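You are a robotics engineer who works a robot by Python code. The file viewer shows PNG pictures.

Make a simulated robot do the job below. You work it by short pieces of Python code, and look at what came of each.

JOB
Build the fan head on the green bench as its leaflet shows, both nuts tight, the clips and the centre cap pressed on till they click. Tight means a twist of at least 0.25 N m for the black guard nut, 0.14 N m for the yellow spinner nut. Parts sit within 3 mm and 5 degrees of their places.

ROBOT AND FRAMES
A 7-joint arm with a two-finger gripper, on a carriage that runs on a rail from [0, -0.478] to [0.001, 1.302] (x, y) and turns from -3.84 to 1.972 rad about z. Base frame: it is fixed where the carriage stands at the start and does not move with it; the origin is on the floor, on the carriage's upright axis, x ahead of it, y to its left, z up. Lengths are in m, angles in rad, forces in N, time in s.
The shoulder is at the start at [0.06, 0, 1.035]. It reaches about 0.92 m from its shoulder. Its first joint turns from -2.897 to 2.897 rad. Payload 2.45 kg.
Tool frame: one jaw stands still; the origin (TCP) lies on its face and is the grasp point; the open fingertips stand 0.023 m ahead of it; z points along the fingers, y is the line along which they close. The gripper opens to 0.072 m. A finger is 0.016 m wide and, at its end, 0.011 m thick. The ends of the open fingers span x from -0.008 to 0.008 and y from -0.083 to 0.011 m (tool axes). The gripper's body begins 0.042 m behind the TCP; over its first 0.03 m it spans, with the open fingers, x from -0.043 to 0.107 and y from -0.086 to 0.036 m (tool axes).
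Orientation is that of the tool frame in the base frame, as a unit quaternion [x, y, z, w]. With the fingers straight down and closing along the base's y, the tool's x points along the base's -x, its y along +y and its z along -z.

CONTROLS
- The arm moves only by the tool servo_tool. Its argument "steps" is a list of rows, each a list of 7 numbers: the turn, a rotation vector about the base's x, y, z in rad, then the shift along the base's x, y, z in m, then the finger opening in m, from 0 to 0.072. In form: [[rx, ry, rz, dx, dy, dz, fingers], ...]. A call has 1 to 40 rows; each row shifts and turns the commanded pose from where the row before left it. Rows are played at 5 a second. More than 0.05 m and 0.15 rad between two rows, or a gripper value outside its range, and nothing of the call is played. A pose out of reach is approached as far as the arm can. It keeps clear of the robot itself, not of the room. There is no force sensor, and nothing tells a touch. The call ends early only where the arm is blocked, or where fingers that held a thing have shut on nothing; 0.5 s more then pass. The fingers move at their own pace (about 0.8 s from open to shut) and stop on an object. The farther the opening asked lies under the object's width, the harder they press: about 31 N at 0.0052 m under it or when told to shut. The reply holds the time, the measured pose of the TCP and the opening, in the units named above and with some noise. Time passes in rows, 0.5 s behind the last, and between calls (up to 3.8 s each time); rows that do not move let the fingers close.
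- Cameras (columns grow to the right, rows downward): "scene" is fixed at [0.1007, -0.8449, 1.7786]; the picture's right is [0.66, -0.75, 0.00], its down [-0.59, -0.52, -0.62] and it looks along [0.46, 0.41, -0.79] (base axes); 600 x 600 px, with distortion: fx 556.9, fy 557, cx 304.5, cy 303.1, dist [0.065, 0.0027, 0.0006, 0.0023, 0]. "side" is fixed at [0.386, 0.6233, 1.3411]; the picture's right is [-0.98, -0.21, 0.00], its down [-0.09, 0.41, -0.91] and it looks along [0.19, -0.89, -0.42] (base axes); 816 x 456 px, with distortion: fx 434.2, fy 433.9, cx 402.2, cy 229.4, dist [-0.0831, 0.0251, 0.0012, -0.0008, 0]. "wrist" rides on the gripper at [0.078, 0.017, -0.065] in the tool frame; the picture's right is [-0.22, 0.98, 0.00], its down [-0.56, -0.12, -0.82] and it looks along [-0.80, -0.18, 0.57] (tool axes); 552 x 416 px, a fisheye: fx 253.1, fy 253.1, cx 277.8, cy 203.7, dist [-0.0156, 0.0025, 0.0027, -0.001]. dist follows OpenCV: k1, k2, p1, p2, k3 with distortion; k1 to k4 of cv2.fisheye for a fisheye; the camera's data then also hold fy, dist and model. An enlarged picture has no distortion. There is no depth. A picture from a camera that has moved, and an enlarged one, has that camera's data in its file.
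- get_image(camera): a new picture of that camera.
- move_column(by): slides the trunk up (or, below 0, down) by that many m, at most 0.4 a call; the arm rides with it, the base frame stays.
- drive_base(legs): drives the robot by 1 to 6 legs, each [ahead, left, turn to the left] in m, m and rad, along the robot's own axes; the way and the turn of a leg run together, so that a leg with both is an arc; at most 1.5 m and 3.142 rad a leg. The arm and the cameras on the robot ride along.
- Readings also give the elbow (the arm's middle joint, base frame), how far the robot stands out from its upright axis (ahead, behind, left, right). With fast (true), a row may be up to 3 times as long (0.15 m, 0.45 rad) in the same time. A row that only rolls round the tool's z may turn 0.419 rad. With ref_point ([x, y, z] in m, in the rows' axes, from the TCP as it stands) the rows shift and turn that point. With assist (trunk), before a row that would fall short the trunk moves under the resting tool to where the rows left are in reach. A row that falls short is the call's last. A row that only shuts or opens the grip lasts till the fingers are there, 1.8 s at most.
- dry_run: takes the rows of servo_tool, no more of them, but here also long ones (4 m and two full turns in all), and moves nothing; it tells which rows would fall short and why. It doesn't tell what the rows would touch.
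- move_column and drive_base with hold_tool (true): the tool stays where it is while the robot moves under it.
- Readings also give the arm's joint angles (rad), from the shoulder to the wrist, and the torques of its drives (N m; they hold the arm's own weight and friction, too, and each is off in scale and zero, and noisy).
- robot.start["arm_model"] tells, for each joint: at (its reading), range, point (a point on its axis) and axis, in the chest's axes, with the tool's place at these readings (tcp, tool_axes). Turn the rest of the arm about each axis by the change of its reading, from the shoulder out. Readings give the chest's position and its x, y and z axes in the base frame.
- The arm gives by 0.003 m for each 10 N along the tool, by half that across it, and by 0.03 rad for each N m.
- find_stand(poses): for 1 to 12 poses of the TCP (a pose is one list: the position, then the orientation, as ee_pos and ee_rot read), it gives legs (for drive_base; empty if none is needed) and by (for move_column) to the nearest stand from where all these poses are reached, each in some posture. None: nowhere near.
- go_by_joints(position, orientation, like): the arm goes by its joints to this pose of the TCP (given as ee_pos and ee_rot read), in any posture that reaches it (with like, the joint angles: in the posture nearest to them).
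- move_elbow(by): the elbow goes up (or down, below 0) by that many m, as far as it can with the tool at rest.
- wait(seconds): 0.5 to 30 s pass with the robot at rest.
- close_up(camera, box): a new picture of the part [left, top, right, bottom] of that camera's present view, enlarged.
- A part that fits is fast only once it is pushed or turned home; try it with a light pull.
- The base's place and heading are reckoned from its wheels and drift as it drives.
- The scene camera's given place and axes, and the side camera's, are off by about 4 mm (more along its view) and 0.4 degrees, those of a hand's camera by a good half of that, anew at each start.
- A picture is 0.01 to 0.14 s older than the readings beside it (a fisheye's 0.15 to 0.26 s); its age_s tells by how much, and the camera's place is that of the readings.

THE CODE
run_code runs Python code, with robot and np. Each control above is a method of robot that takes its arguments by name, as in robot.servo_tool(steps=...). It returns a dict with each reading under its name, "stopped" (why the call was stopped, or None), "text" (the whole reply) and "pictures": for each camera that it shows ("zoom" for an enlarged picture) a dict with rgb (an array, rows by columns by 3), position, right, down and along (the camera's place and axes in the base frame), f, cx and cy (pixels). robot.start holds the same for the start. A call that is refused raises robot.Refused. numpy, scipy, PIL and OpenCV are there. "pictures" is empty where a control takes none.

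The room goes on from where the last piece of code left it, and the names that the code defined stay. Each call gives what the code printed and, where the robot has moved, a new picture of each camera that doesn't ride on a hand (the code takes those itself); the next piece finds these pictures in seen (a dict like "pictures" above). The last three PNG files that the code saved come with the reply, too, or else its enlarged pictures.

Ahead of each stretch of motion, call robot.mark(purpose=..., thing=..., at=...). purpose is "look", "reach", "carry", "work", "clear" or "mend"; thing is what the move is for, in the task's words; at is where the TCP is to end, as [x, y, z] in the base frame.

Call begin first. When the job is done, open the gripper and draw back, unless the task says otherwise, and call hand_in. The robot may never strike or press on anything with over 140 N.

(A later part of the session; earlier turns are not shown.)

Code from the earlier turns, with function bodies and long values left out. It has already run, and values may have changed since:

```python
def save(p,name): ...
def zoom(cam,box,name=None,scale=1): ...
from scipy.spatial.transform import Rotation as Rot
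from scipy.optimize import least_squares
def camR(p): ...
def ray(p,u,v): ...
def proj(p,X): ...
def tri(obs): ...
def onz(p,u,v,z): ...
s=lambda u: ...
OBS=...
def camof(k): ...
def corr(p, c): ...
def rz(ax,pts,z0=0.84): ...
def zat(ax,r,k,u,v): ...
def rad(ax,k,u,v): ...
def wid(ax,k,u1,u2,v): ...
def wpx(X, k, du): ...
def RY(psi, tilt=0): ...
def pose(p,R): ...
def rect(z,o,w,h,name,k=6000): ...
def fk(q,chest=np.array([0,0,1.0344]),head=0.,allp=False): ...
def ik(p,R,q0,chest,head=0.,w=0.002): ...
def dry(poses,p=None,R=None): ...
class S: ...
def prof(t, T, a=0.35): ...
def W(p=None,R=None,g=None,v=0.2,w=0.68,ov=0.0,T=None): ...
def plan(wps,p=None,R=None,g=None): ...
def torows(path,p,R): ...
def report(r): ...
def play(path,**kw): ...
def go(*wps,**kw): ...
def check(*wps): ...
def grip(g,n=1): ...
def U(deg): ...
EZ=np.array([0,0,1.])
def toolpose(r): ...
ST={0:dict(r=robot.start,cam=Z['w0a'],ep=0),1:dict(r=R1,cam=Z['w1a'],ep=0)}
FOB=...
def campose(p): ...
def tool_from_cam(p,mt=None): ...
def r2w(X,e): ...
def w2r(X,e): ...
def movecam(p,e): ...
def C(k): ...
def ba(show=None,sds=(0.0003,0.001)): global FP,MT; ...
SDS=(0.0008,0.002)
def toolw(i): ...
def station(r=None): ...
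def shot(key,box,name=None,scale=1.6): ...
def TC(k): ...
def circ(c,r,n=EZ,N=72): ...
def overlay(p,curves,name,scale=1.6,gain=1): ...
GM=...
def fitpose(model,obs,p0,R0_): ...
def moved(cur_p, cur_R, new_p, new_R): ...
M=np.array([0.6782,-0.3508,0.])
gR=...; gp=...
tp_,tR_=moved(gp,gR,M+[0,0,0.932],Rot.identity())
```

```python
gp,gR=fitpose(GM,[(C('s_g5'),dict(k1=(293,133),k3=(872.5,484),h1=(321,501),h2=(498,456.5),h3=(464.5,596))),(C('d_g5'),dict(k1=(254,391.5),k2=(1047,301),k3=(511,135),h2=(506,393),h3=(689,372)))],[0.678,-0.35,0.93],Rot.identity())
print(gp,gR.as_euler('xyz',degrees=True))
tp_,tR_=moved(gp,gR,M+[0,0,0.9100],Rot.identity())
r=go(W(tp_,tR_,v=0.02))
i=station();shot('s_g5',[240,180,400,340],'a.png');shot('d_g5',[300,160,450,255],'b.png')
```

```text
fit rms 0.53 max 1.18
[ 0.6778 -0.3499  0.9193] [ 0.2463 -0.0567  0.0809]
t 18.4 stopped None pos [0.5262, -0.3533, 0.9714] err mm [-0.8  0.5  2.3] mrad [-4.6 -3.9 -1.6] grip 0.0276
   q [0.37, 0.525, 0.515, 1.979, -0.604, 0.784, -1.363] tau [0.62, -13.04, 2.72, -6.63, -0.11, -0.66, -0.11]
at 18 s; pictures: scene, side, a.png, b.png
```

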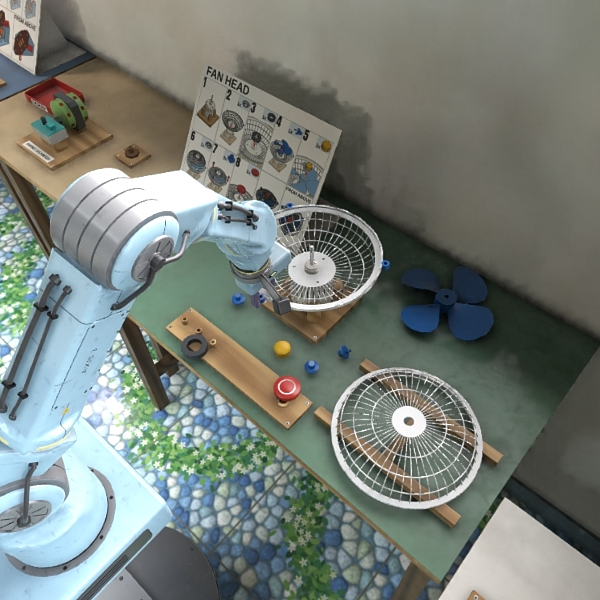

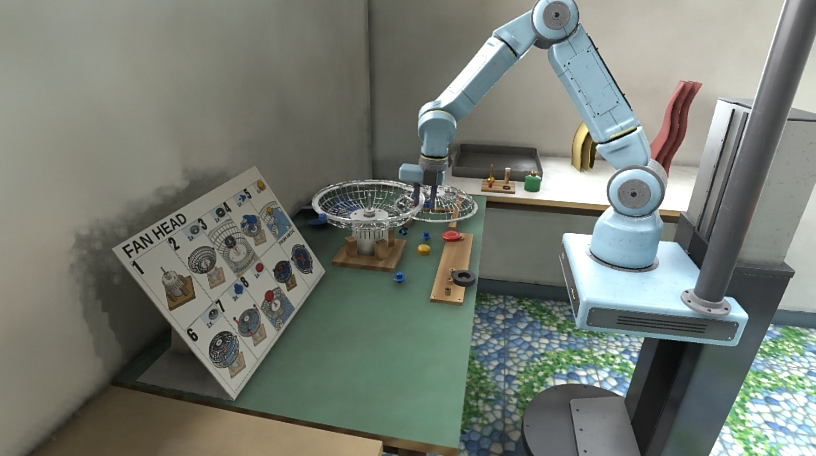

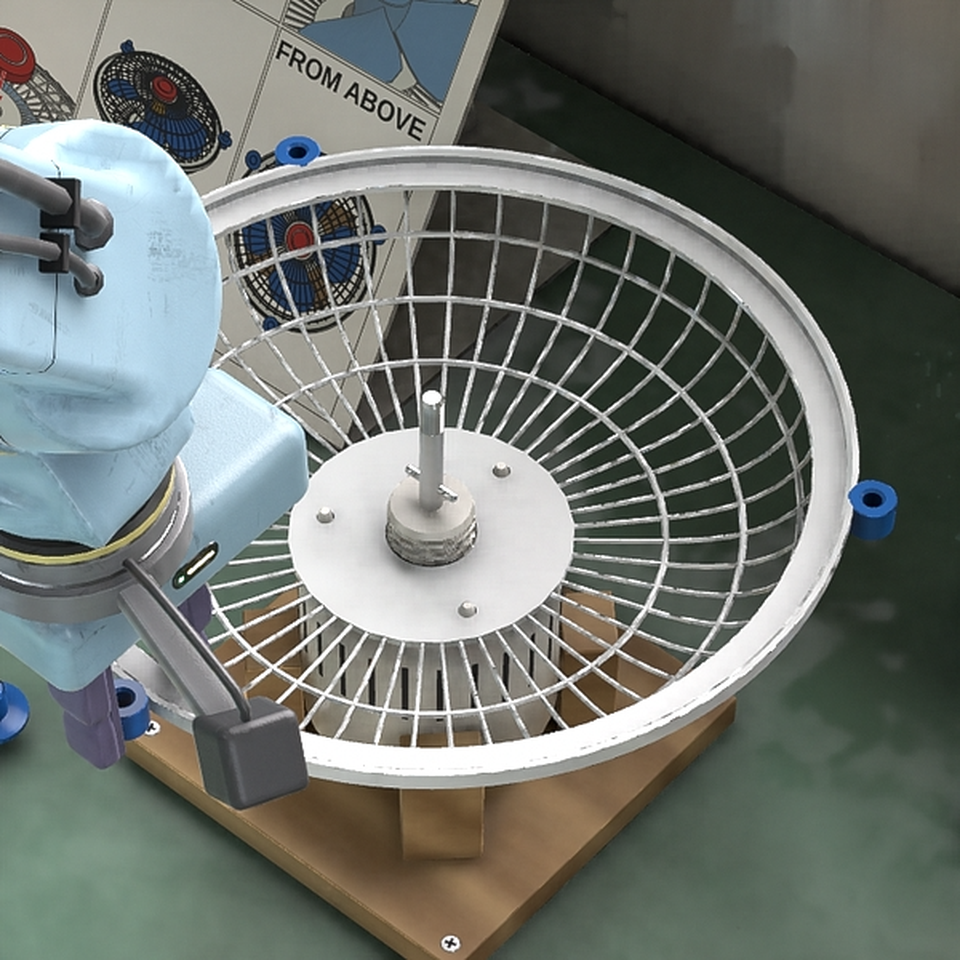

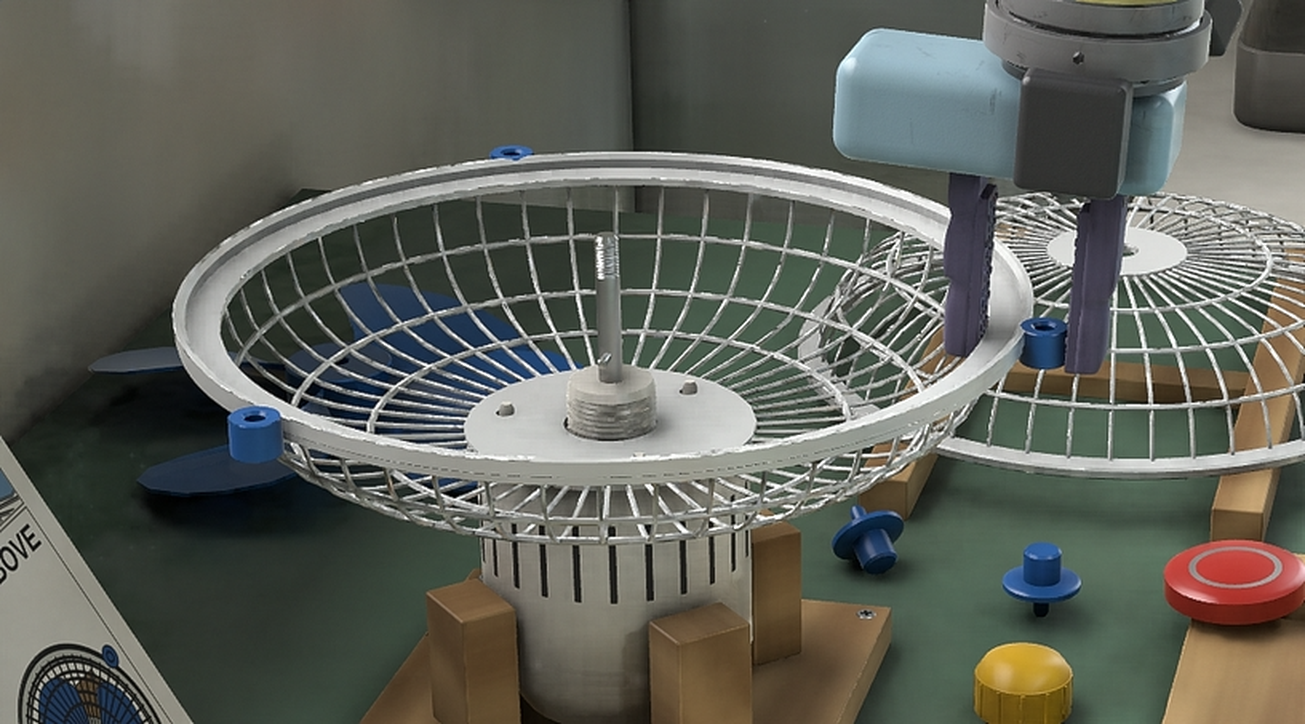

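```python
P=ba(show=['shaft','nut','clipA'],sds=SDS)
for i in [1,2,4]:
    a,b=toolw(i)
    if 'cmd' in ST[i]: print(i,'true-cmd',a-ST[i]['cmd'][0],(b*ST[i]['cmd'][1].inv()).as_rotvec())
    print(i,'true-read',a-ST[i]['r']['ee_pos'])
OFF=toolw(4)[0]-ST[4]['cmd'][0]
assert np.linalg.norm(OFF)<0.012
robot.mark(purpose='clear',thing='rear guard',at=(S.p+[-0.003,0,0.035]).tolist())
grip(0.045)
pn=P['nut']+[-0.0285,0,0.023-0.008]-OFF
pa=S.p+[-0.004,0,0.035]
r=go(W(S.p+[-0.003,0,0],T=0.4),W(pa,v=0.12,ov=0.2))
robot.mark(purpose='reach',thing='black guard nut',at=pn.tolist())
r=play(check(W([pn[0],pn[1],0.99],RY(90),0.064,v=0.2),W(pn+[0,0,0.03],v=0.14,ov=0.5)))
i=station();print(i);shot('w7a',[130,50,350,270],'a.png');shot('d_7',[410,235,520,310],'b.png');shot('s_7',[240,180,400,340],'c.png')
```

```text
w0b clipA [0.3498 1.1874]
w1a k1 [-1.7853  0.4635]
w1b k2 [1.4382 0.0312]
w2b h3 [-0.3069  1.2482]
w1a M+ [-0.6207 -1.3455]
s_g1 F+ [ 2.9498 -0.6259]
s_g1 M+ [-1.4794  0.8169]
d_g2 M- [-1.1584 -0.4302]
d_g2 M+ [-0.8182 -1.4995]
d_g2 F- [-1.0261 -1.3151]
cost 107.61958564996847 358
{'scene': array([-0.001 ,  0.0019,  0.007 , -0.0072, -0.003 ,  0.0019]), 'side': array([ 0.001 , -0.0021, -0.0042, -0.0029,  0.0008, -0.0013]), 'wrist': array([-0.0005,  0.0022,  0.0031, -0.002 , -0.0023,  0.0008])} 
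MT [ 0.0787  0.0159 -0.0657 -0.682  -0.8522  1.6345] FP [-0.0003  0.0009  0.0007] 
EP {1: array([ 0.0006,  0.0032,  0.0004,  0.0003,  0.    , -0.0005]), 0: array([0., 0., 0., 0., 0., 0.])}
ds 0 [-0.5  -0.82 -0.09  0.6   0.11  0.07]
ds 1 [ 1.43 -0.91  0.41  0.05 -0.06  0.15]
ds 2 [ 1.58 -0.66 -0.55  0.02  0.17 -0.3 ]
ds 4 [ 0.12  1.71  1.84 -1.07  0.05  0.04]
shaft [ 0.6782 -0.3515  0.9778]
nut [ 0.4245 -0.255   0.822 ]
clipA [ 0.5731 -0.2301  0.8246]
1 true-read [-0.002   0.0003 -0.0015]
2 true-cmd [-0.002   0.002   0.0003] [0.0007 0.0041 0.0034]
2 true-read [-0.0023  0.0027 -0.0007]
4 true-cmd [-0.0021  0.0063 -0.0002] [-0.0004  0.0035 -0.0054]
4 true-read [-0.0017  0.0063 -0.0008]
t 19.2 stopped None pos [0.526, -0.3525, 0.9696] err mm [-1.   1.3  0.5] mrad [-1.8 -3.9 -1.5] grip 0.0457
   q [0.372, 0.527, 0.515, 1.981, -0.606, 0.78, -1.363] tau [-0.72, -13.22, 2.56, -6.95, -0.14, -0.34, -0.02]
t 20.5 stopped None pos [0.5217, -0.3534, 1.0034] err mm [-1.3  0.4 -0.7] mrad [-1.7 -6.7 -4.4] grip 0.0457
   q [0.403, 0.464, 0.552, 1.96, -0.576, 0.869, -1.433] tau [-0.51, -12.24, 2.06, -6.63, -0.1, -0.38, -0.01]
12 rows: every row is in reach
t 23.3 stopped None pos [0.3966, -0.2618, 0.8683] err mm [-1.5 -0.5  1.1] mrad [ 1.4 -1.4 -8.5] grip 0.0633
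   q [-0.065, 0.578, 0.283, 2.374, -0.721, 0.3, -0.702] tau [-0.71, -12.13, 1.07, -2.79, -0.09, -0.24, -0.03]
8
at 23 s; pictures: scene, side, a.png, b.png, c.png
```

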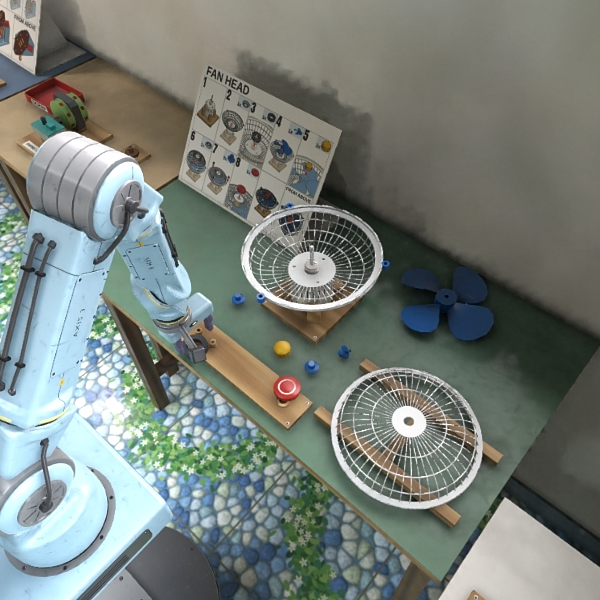

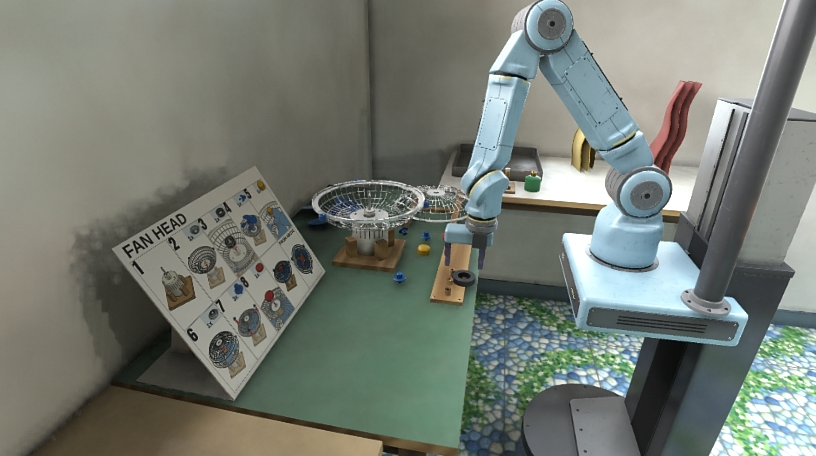

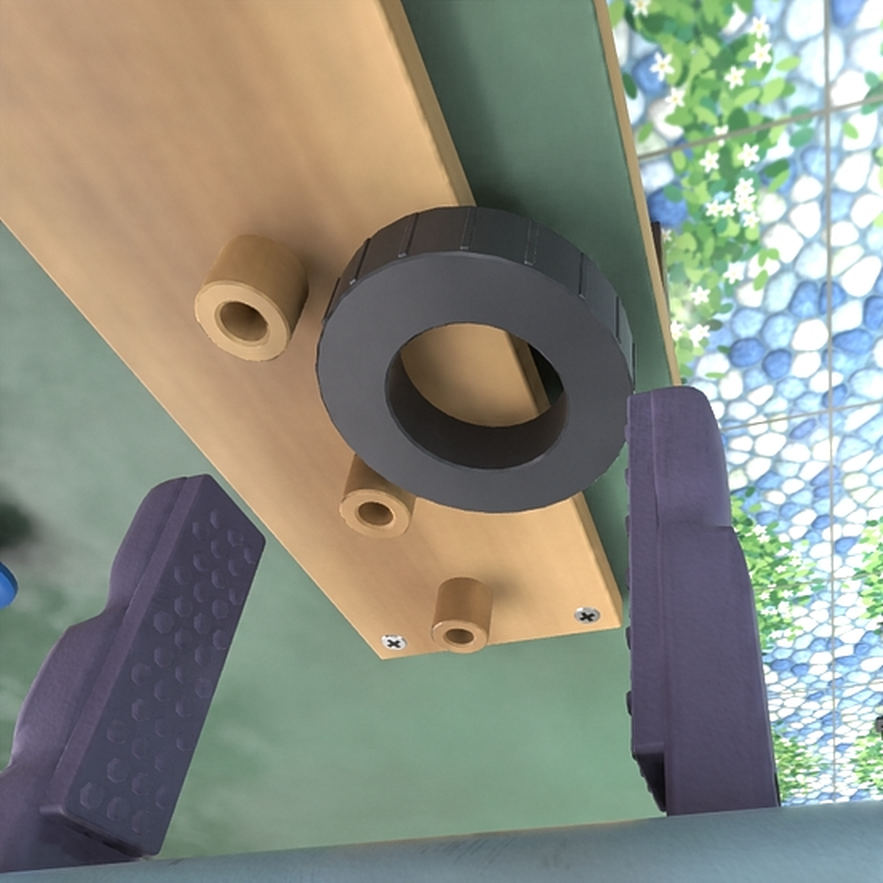

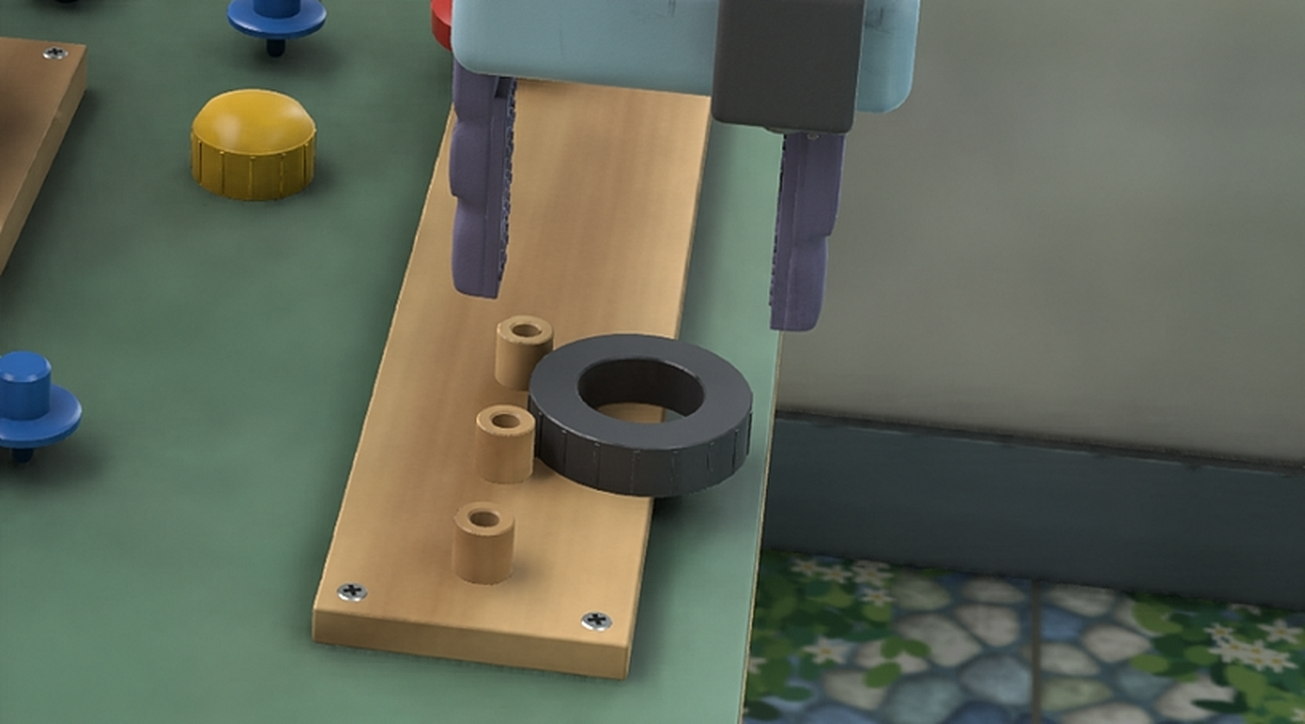

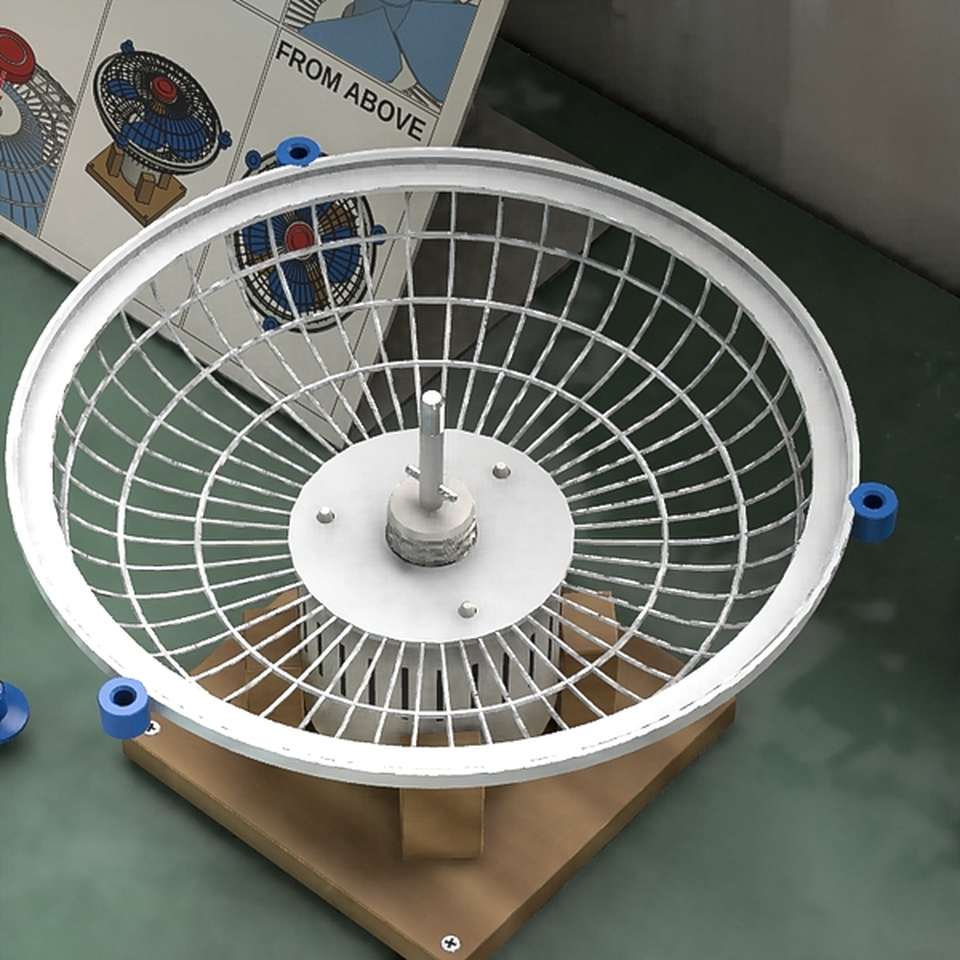

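```python
OBS['w7a']=dict(t3=(242,320),t2=(375,513),t1=(460.5,635),sPP=(394,642.5),sMP=(586.5,615.5))
FOB['w7a']={'F+':(629,397),'M+':(208,474),'M-':(267,537)}
FOB['d_7']={'M-':(497,298),'F-':(771,328)}
P=ba(show=['shaft','nut','clipA','t1','t2','t3'],sds=(0.001,0.002))
tp,tR=toolw(8);print(tp-S.p,(tR*S.R.inv()).as_rotvec(),'nut in tool',tR.inv().apply(P['nut']-tp))
def fitcirc(obs,c0,n,free_n=False,prior=None):
    # obs: list of (camera, radius, offset along n, pixel list); finds the centre
    n=np.array(n,float)
    def res(x):
        nn=Rot.from_rotvec(x[3:]).apply(n) if free_n else n;r=[]
        for cam,rad_,off,pts in obs:
            c=x[:3]+off*nn
            for u,v in pts:
                o,d=ray(cam,s(u),s(v));X=o+d*((c-o)@nn)/(d@nn);r.append((np.linalg.norm(X-c)-rad_)*1000)
        if free_n: r+=list(x[3:]*0.1)
        if prior is not None: r+=list((x[:3]-c0)*np.array(prior)*1000)
        return r
    o=least_squares(res,np.r_[c0,np.zeros(3)] if free_n else np.array(c0,float),x_scale=0.001);print('  circle res mm',np.round(o.fun,2))
    return (o.x[:3],Rot.from_rotvec(o.x[3:]).apply(n)) if free_n else o.x
print(fitcirc([(TC('w7a'),0.0158,0,[(385,385),(567,398),(470,322),(485,470)])],[0,-0.028,0.045],[0,0,1]))
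```

```text
w0b clipA [0.3585 1.1541]
w1a k1 [-1.8627  0.5034]
w2b h3 [-0.2792  1.2281]
w4b mB [0.6394 1.1011]
w1a M+ [-0.8269 -1.2376]
d_g1 F- [ 0.7296 -1.1197]
s_g1 F+ [ 3.0495 -0.5573]
s_g1 M+ [-1.5049  0.8529]
d_g2 M- [-1.3585 -0.8096]
d_g2 M+ [-1.3464 -1.6129]
d_g2 F- [-1.35   -1.7521]
w7a M+ [ 2.1243 -0.4327]
w7a M- [1.2894 1.5976]
d_7 F- [-2.2621  0.644 ]
cost 128.3418739865702 390
{'scene': array([-0.0011,  0.0018,  0.007 , -0.0072, -0.0029,  0.0022]), 'side': array([ 0.0009, -0.0023, -0.0039, -0.0029,  0.0009, -0.0013]), 'wrist': array([-0.0005,  0.0019,  0.0031, -0.0022, -0.0027,  0.0009])} 
MT [ 0.0783  0.0158 -0.0657 -0.6819 -0.852   1.6346] FP [-0.0004  0.0009  0.0006] 
EP {1: array([ 0.0008,  0.0032,  0.0008,  0.0003,  0.0001, -0.0002]), 0: array([0., 0., 0., 0., 0., 0.])}
ds 0 [-0.15 -0.69 -0.16  0.44 -0.15  0.03]
ds 1 [ 1.23 -0.61  0.65  0.06  0.03  0.14]
ds 2 [ 1.23 -0.38 -0.18  0.01  0.1  -0.12]
ds 4 [ 0.26  1.96  1.55 -0.93  0.07  0.11]
ds 8 [-0.44 -1.56 -1.78  0.34 -0.16  0.06]
shaft [ 0.6783 -0.3515  0.9778]
nut [ 0.4245 -0.2549  0.8221]
clipA [ 0.5732 -0.2301  0.8247]
t1 [ 0.4552 -0.1899  0.8216]
t2 [ 0.4551 -0.2339  0.8217]
t3 [ 0.4551 -0.2778  0.8218]
[-0.0016  0.0022  0.0004] [-0.0019  0.0007 -0.0097] nut in tool [-0.0045 -0.0281  0.0455]
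  circle res mm [ 0.05  0.05 -0.06 -0.05]
[-0.0064 -0.0293  0.0478]
at 23 s; pictures: none, as the robot has not moved
```

```python
d=tR.inv().apply(P['nut']-tp)-[0,-0.028,0.0155]
p1_=S.p+S.R.apply(d)
r=go(W([p1_[0],p1_[1],S.p[2]-0.012],v=0.05),W(p1_,v=0.04,ov=0.3))
i=station();print(i);shot('w9a',[130,50,350,270]);shot('d_9',[410,235,520,310],'b.png')
overlay(TC('w9a'),[circ([0,-0.028,0.0155],0.0155),circ([0,-0.028,0.0155],0.0269)],'a.png')
```

```text
t 24.8 stopped None pos [0.3972, -0.2561, 0.837] err mm [-0.9  0.7 -0.2] mrad [ 1.4 -1.4 -8.5] grip 0.0633
   q [-0.169, 0.654, 0.168, 2.368, -0.744, 0.187, -0.611] tau [-0.84, -12.99, 0.95, -2.12, -0.07, -0.22, 0.0]
9
at 25 s; pictures: scene, side, b.png, a.png
```

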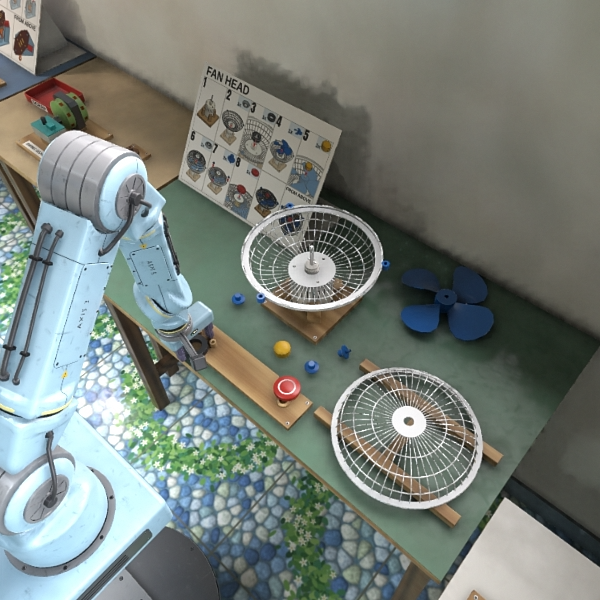

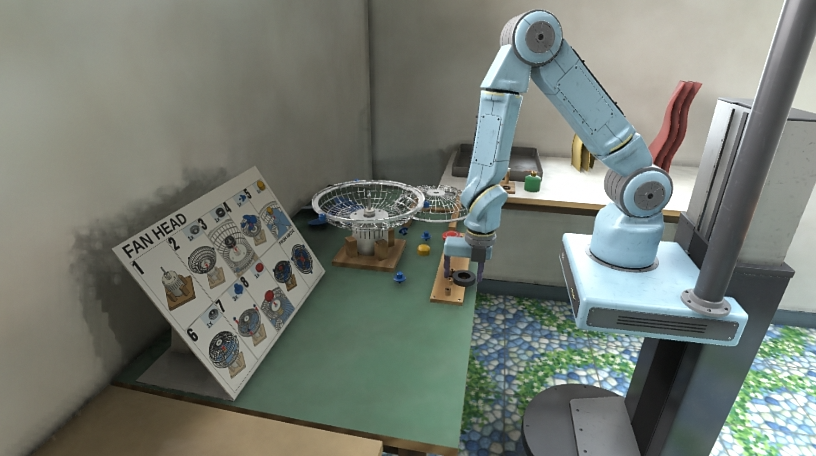

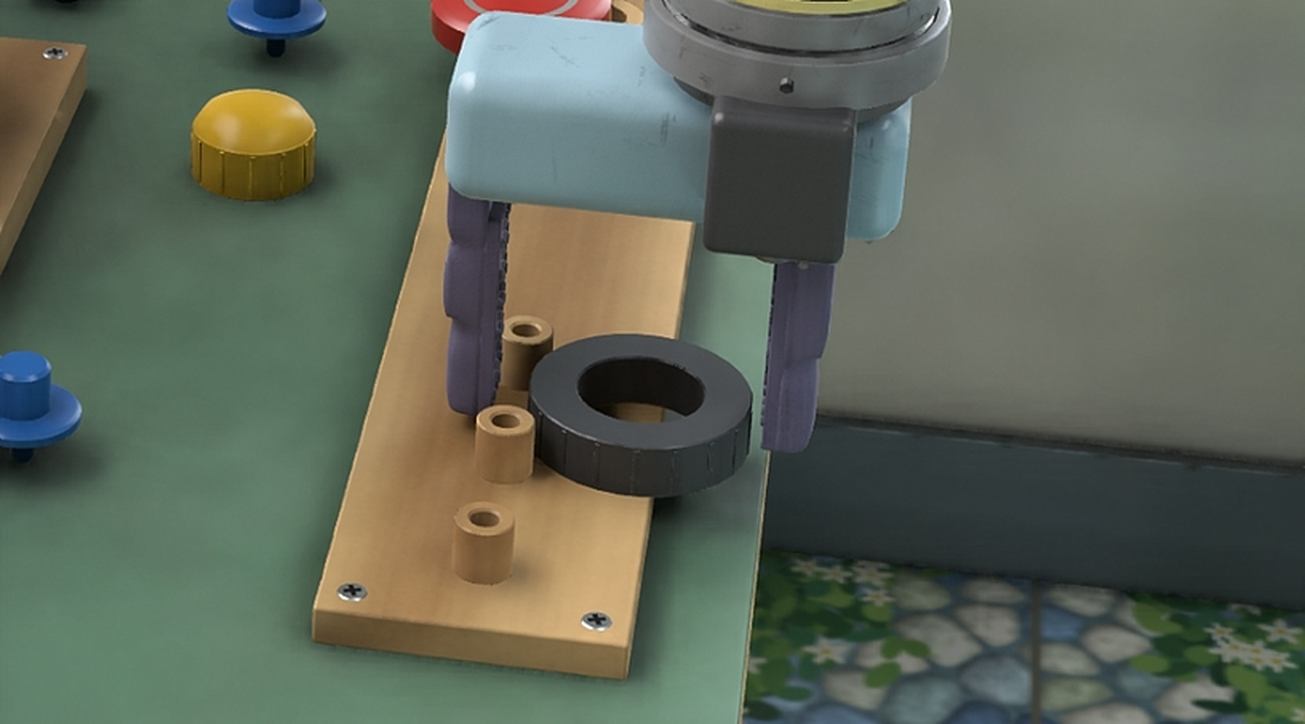

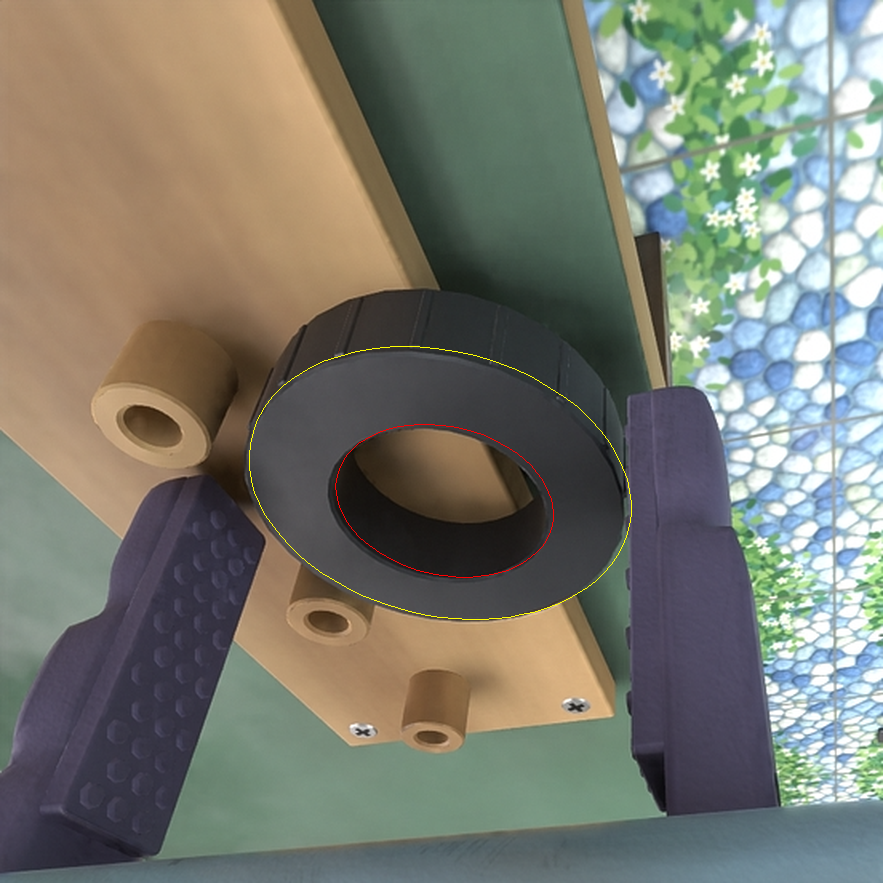

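```python
OBS['w9a']=dict(t3=(149,429),t2=(327,620),t1=(433,738),sPP=(363,731),sMP=(576,705.5))
r=play([(S.p+[0.001,0,0],S.R,0.058)]+[(S.p+[0.001,0,0],S.R,0.0)])
NT=np.array([0,-0.0265,0.0155])
OFF=np.array([-0.002,0.005,0.0])
Rn=RY(140)
ph=M+[0,0,1.003]-Rn.apply(NT)-OFF
robot.mark(purpose='carry',thing='black guard nut',at=(ph-[0,0,0.072]).tolist())
r=play(check(W(S.p+[0,0,ph[2]-S.p[2]],v=0.18),W(ph,Rn,v=0.2,ov=0.7)));print(r['text'])
i=station();print(i);shot('w10a',[130,50,350,270],'a.png');shot('d_10',[310,130,430,225],'b.png');shot('s_10',[255,190,355,290],'c.png')
```

```text
t 26.0 stopped None pos [0.3998, -0.2559, 0.838] err mm [0.7 0.9 0.8] mrad [ 1.4 -1.4 -8.5] grip 0.0528
   q [-0.169, 0.656, 0.169, 2.365, -0.744, 0.19, -0.613] tau [-0.7, -13.09, 0.58, -2.3, -0.06, -0.25, -0.01]
15 rows: every row is in reach
t 29.5 stopped None pos [0.6623, -0.3751, 1.0184] err mm [-0.9  1.  -0.1] mrad [ 2.6  1.2 -8.6] grip 0.0528
   q [0.374, 0.801, 0.644, 1.326, -0.878, 1.382, -2.515] tau [0.09, -17.68, 4.29, -7.77, 0.11, -0.16, -0.04]
time: 29.5
ee_pos: [0.6623, -0.3751, 1.0184]
ee_rot: [0.938, -0.346, -0.001, -0.001]
grip_width: 0.0528
joint angles: [0.374, 0.801, 0.644, 1.326, -0.878, 1.382, -2.515]
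joint torques: [0.09, -17.68, 4.29, -7.77, 0.11, -0.16, -0.04]
elbow: [0.3587, -0.4584, 1.2989]
joints allow a turn about the tool's z of: [6.283, -0.524]
trunk travel left (down, up): [-0.518, 0.072]
robot x, y, heading: [-0.0039, -0.3658, 0.009]
stands out: [0.734, 0.228, 1.879, 0.322]
chest position: [0.0011, -0.3655, 1.0352]
chest axes: [[1.0, 0.0062, 0.0], [-0.0062, 1.0, 0.0], [0.0, 0.0, 1.0]]
10
at 29 s; pictures: scene, side, a.png, b.png, c.png
```

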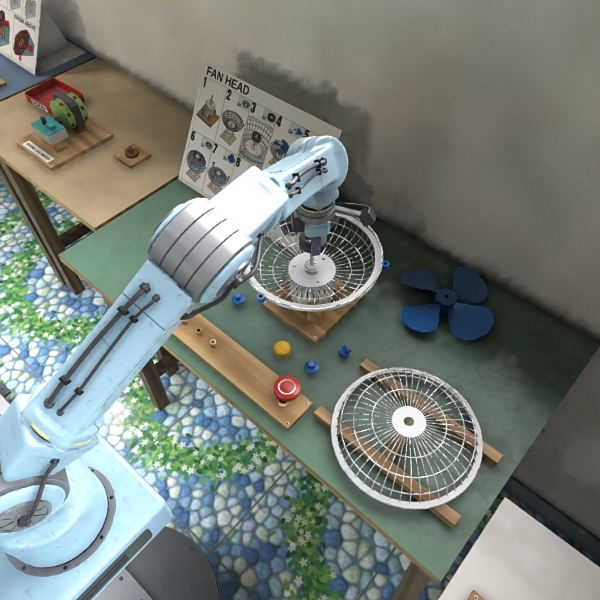

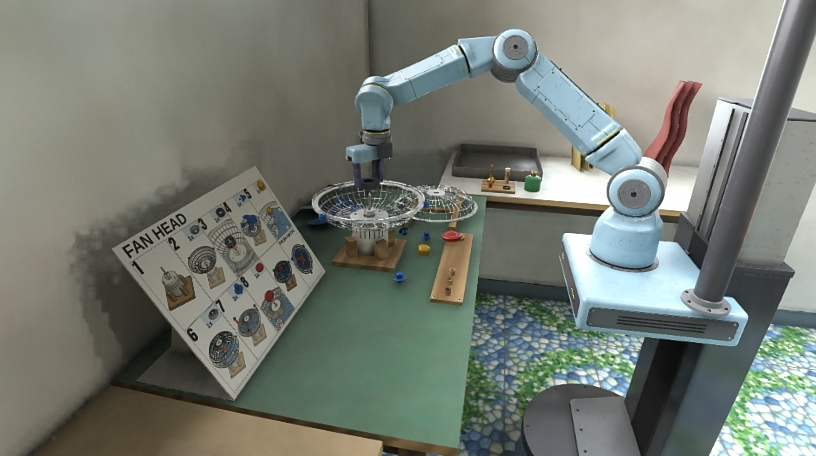

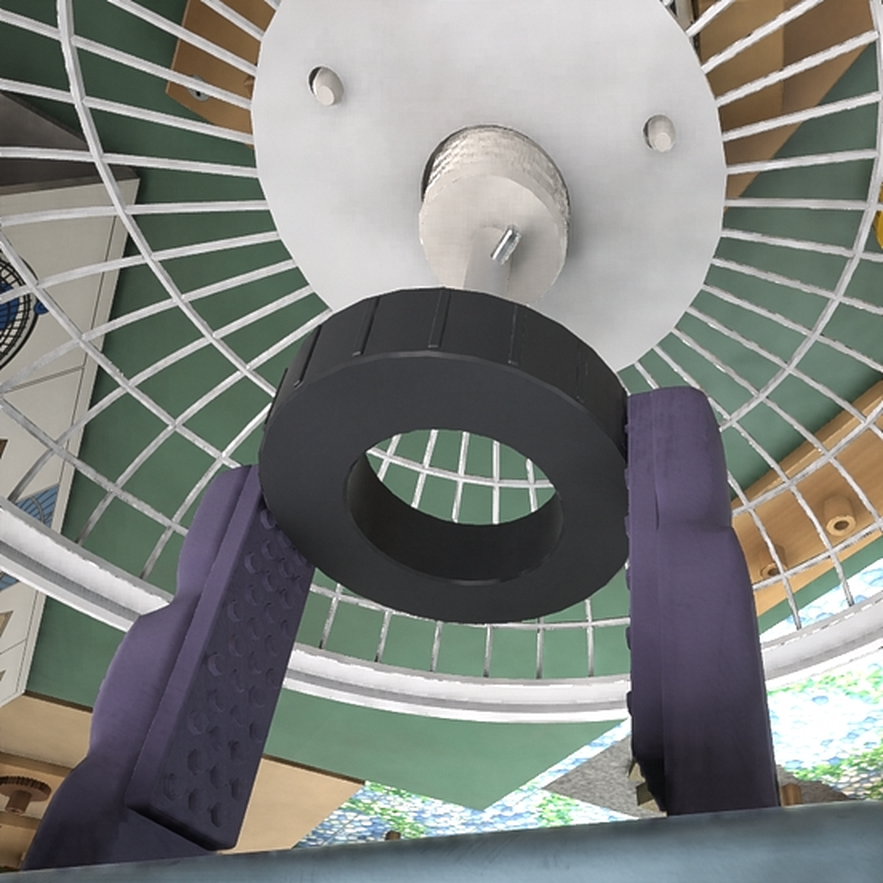

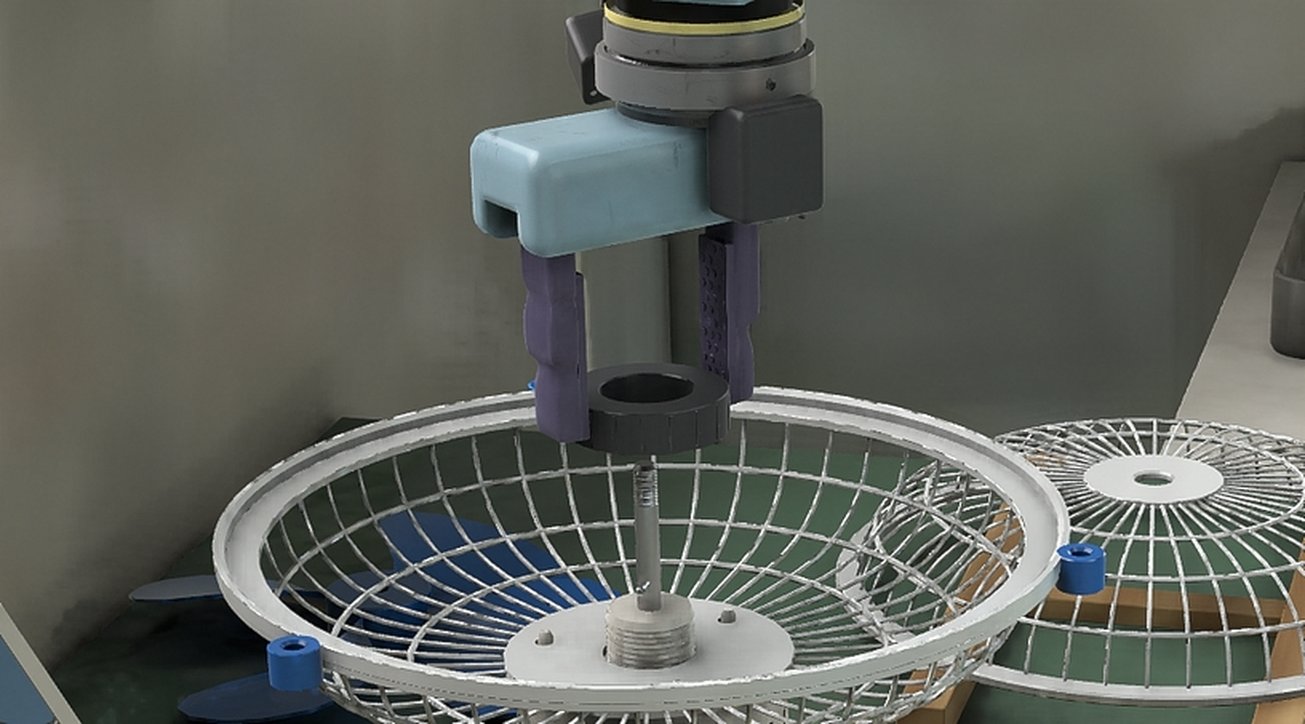

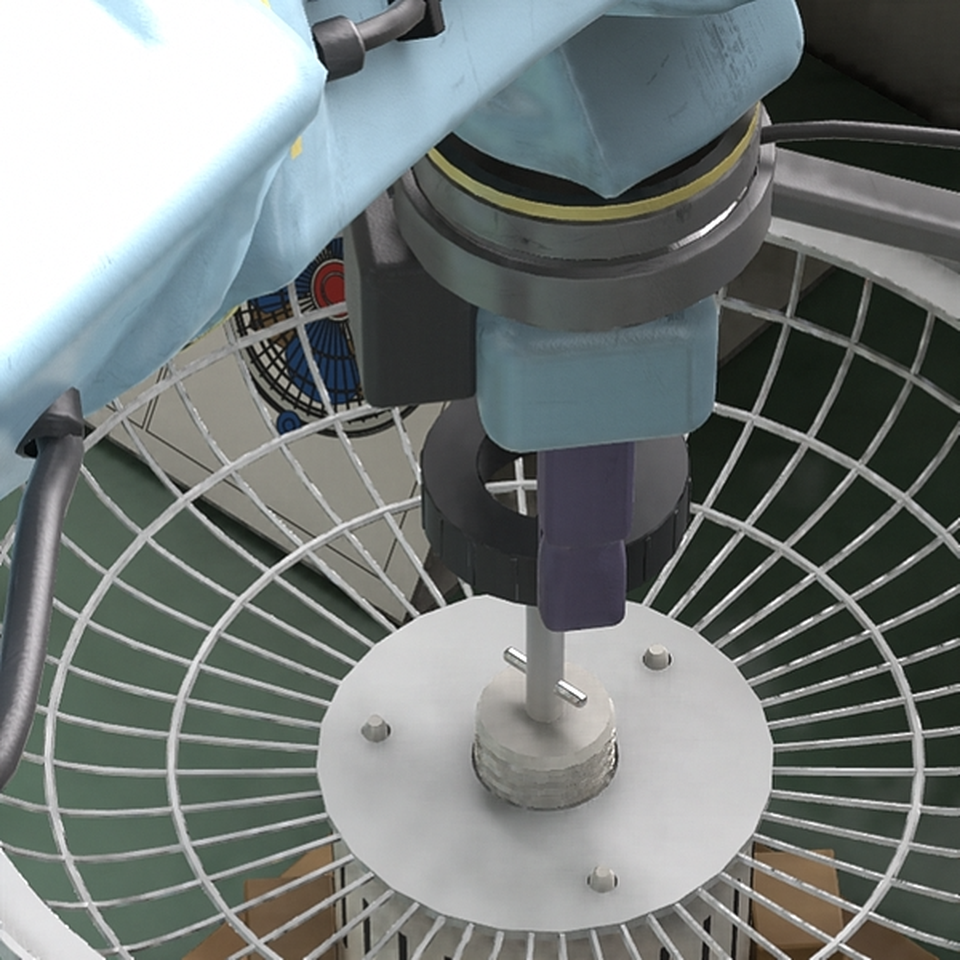

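```python
M=np.r_[((P['p1']+P['p2']+P['p3'])/3)[:2],0];print(M,P['shaft'])
c=fitcirc([(C('d_10'),0.0158,0,[(601,389),(694,386),(648,371),(648,403.5)]),(C('s_10'),0.027,-0.001,[(421,470),(690,475)]),(C('s_10'),0.0158,0,[(476,455),(530,516)])],[0.678,-0.35,1.003],EZ);print(c,c-M)
nt=fitcirc([(TC('w10a'),0.0158,0,[(345,492),(565,520),(440,429),(480,584)]),(TC('w10a'),0.0265,0,[(420,354),(490,623),(261,465)])],NT,[0,0,1]);print(nt)
OBS['w10a']=dict(p2=(329,92),p3=(663,140),t3=(841,524))
P=ba(show=['shaft'],sds=(0.0015,0.002))
tp,tR=toolw(10);print(tp-S.p,(tR*S.R.inv()).as_rotvec(),tp+tR.apply(nt))
M=np.r_[((P['p1']+P['p2']+P['p3'])/3)[:2],0]
c=fitcirc([(C('d_10'),0.0158,0,[(601,389),(694,386),(648,371),(648,403.5)]),(C('s_10'),0.027,-0.001,[(421,470),(690,475)]),(C('s_10'),0.0158,0,[(476,455),(530,516)])],[0.678,-0.35,1.003],EZ);print(c,c-M)
```

```text
[ 0.6783 -0.3515  0.    ] [ 0.6783 -0.3515  0.9778]
  circle res mm [-0.68 -0.65  0.78  0.84 -0.13  0.06  0.16 -0.01]
[ 0.6774 -0.3545  1.0032] [-0.0009 -0.003   1.0032]
  circle res mm [-0.22 -0.14 -0.13  0.05  0.19 -0.01  0.08]
[-0.0003 -0.0264  0.0144]
w0b clipA [0.3856 1.1417]
w1a k1 [-1.8316  0.2866]
w1b k2 [ 0.3177 -2.6849]
w2b h3 [-0.1966  1.3319]
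w4a sMP [-0.4028 -1.1405]
w4b mB [0.7412 1.0476]
w9a t3 [ 0.6915 -1.2313]
w10a t3 [1.6359 0.2166]
w1a M+ [-0.8519 -1.243 ]
s_g1 F+ [ 2.8658 -0.7416]
s_g1 M+ [-1.5191  0.6231]
d_g2 M- [-1.4113 -0.6708]
d_g2 M+ [-1.3666 -1.481 ]
d_g2 F- [-1.1983 -1.4176]
w7a M+ [ 2.1729 -0.4484]
w7a M- [1.3095 1.5491]
d_7 F- [-1.8434  0.1792]
cost 144.52430891372697 430
{'scene': array([-0.0011,  0.0016,  0.0071, -0.0073, -0.0029,  0.0024]), 'side': array([ 0.0007, -0.0024, -0.0036, -0.003 ,  0.001 , -0.0013]), 'wrist': array([-0.0007,  0.002 ,  0.003 , -0.0026, -0.0028,  0.0011])} 
MT [ 0.0784  0.016  -0.0655 -0.6818 -0.8515  1.6346] FP [-0.0004  0.0009  0.0008] 
EP {1: array([ 0.0007,  0.0026,  0.0009,  0.0003,  0.    , -0.    ]), 0: array([0., 0., 0., 0., 0., 0.])}
ds 0 [ 0.1  -0.86 -0.08  0.52  0.03  0.04]
ds 1 [ 1.47 -0.48  0.65  0.03 -0.07  0.16]
ds 2 [ 1.44 -0.36 -0.21 -0.02  0.12 -0.21]
ds 4 [ 0.37  2.13  2.13 -1.06  0.13  0.09]
ds 8 [-0.19 -1.28 -1.48  0.34 -0.06  0.  ]
ds 9 [-0.86 -0.85 -0.32  0.01 -0.29  0.18]
ds 10 [ 1.03  0.32 -0.25 -0.1   0.34  0.09]
shaft [ 0.6784 -0.3515  0.9778]
[-0.0021  0.0018  0.0003] [ 0.0012 -0.0006 -0.0059] [ 0.678  -0.3539  1.0044]
  circle res mm [-0.7  -0.63  0.76  0.84 -0.14  0.06  0.16 -0.05]
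[ 0.6775 -0.3545  1.0032] [-0.0009 -0.003   1.0032]
at 29 s; pictures: none, as the robot has not moved
```

```python
NT=np.array([0,-0.0264,0.015])
p1_=S.p+[0.0007,0.0027,-0.012]
r=go(W(p1_,v=0.05),W(p1_+[0,0,-0.047],v=0.06,ov=0.4))
i=station();print(i);shot('w11a',[130,50,350,270],'a.png');shot('d_11',[325,175,415,240],'b.png');shot('s_11',[262,210,362,310],'c.png')
```

```text
t 31.5 stopped None pos [0.6611, -0.3735, 0.9605] err mm [-2.8 -0.1  1. ] mrad [ 2.6  1.2 -8.6] grip 0.0528
   q [0.379, 0.874, 0.648, 1.391, -0.902, 1.246, -2.407] tau [-0.54, -18.2, 4.47, -7.19, 0.02, -0.31, -0.01]
11
at 31 s; pictures: scene, side, a.png, b.png, c.png
```

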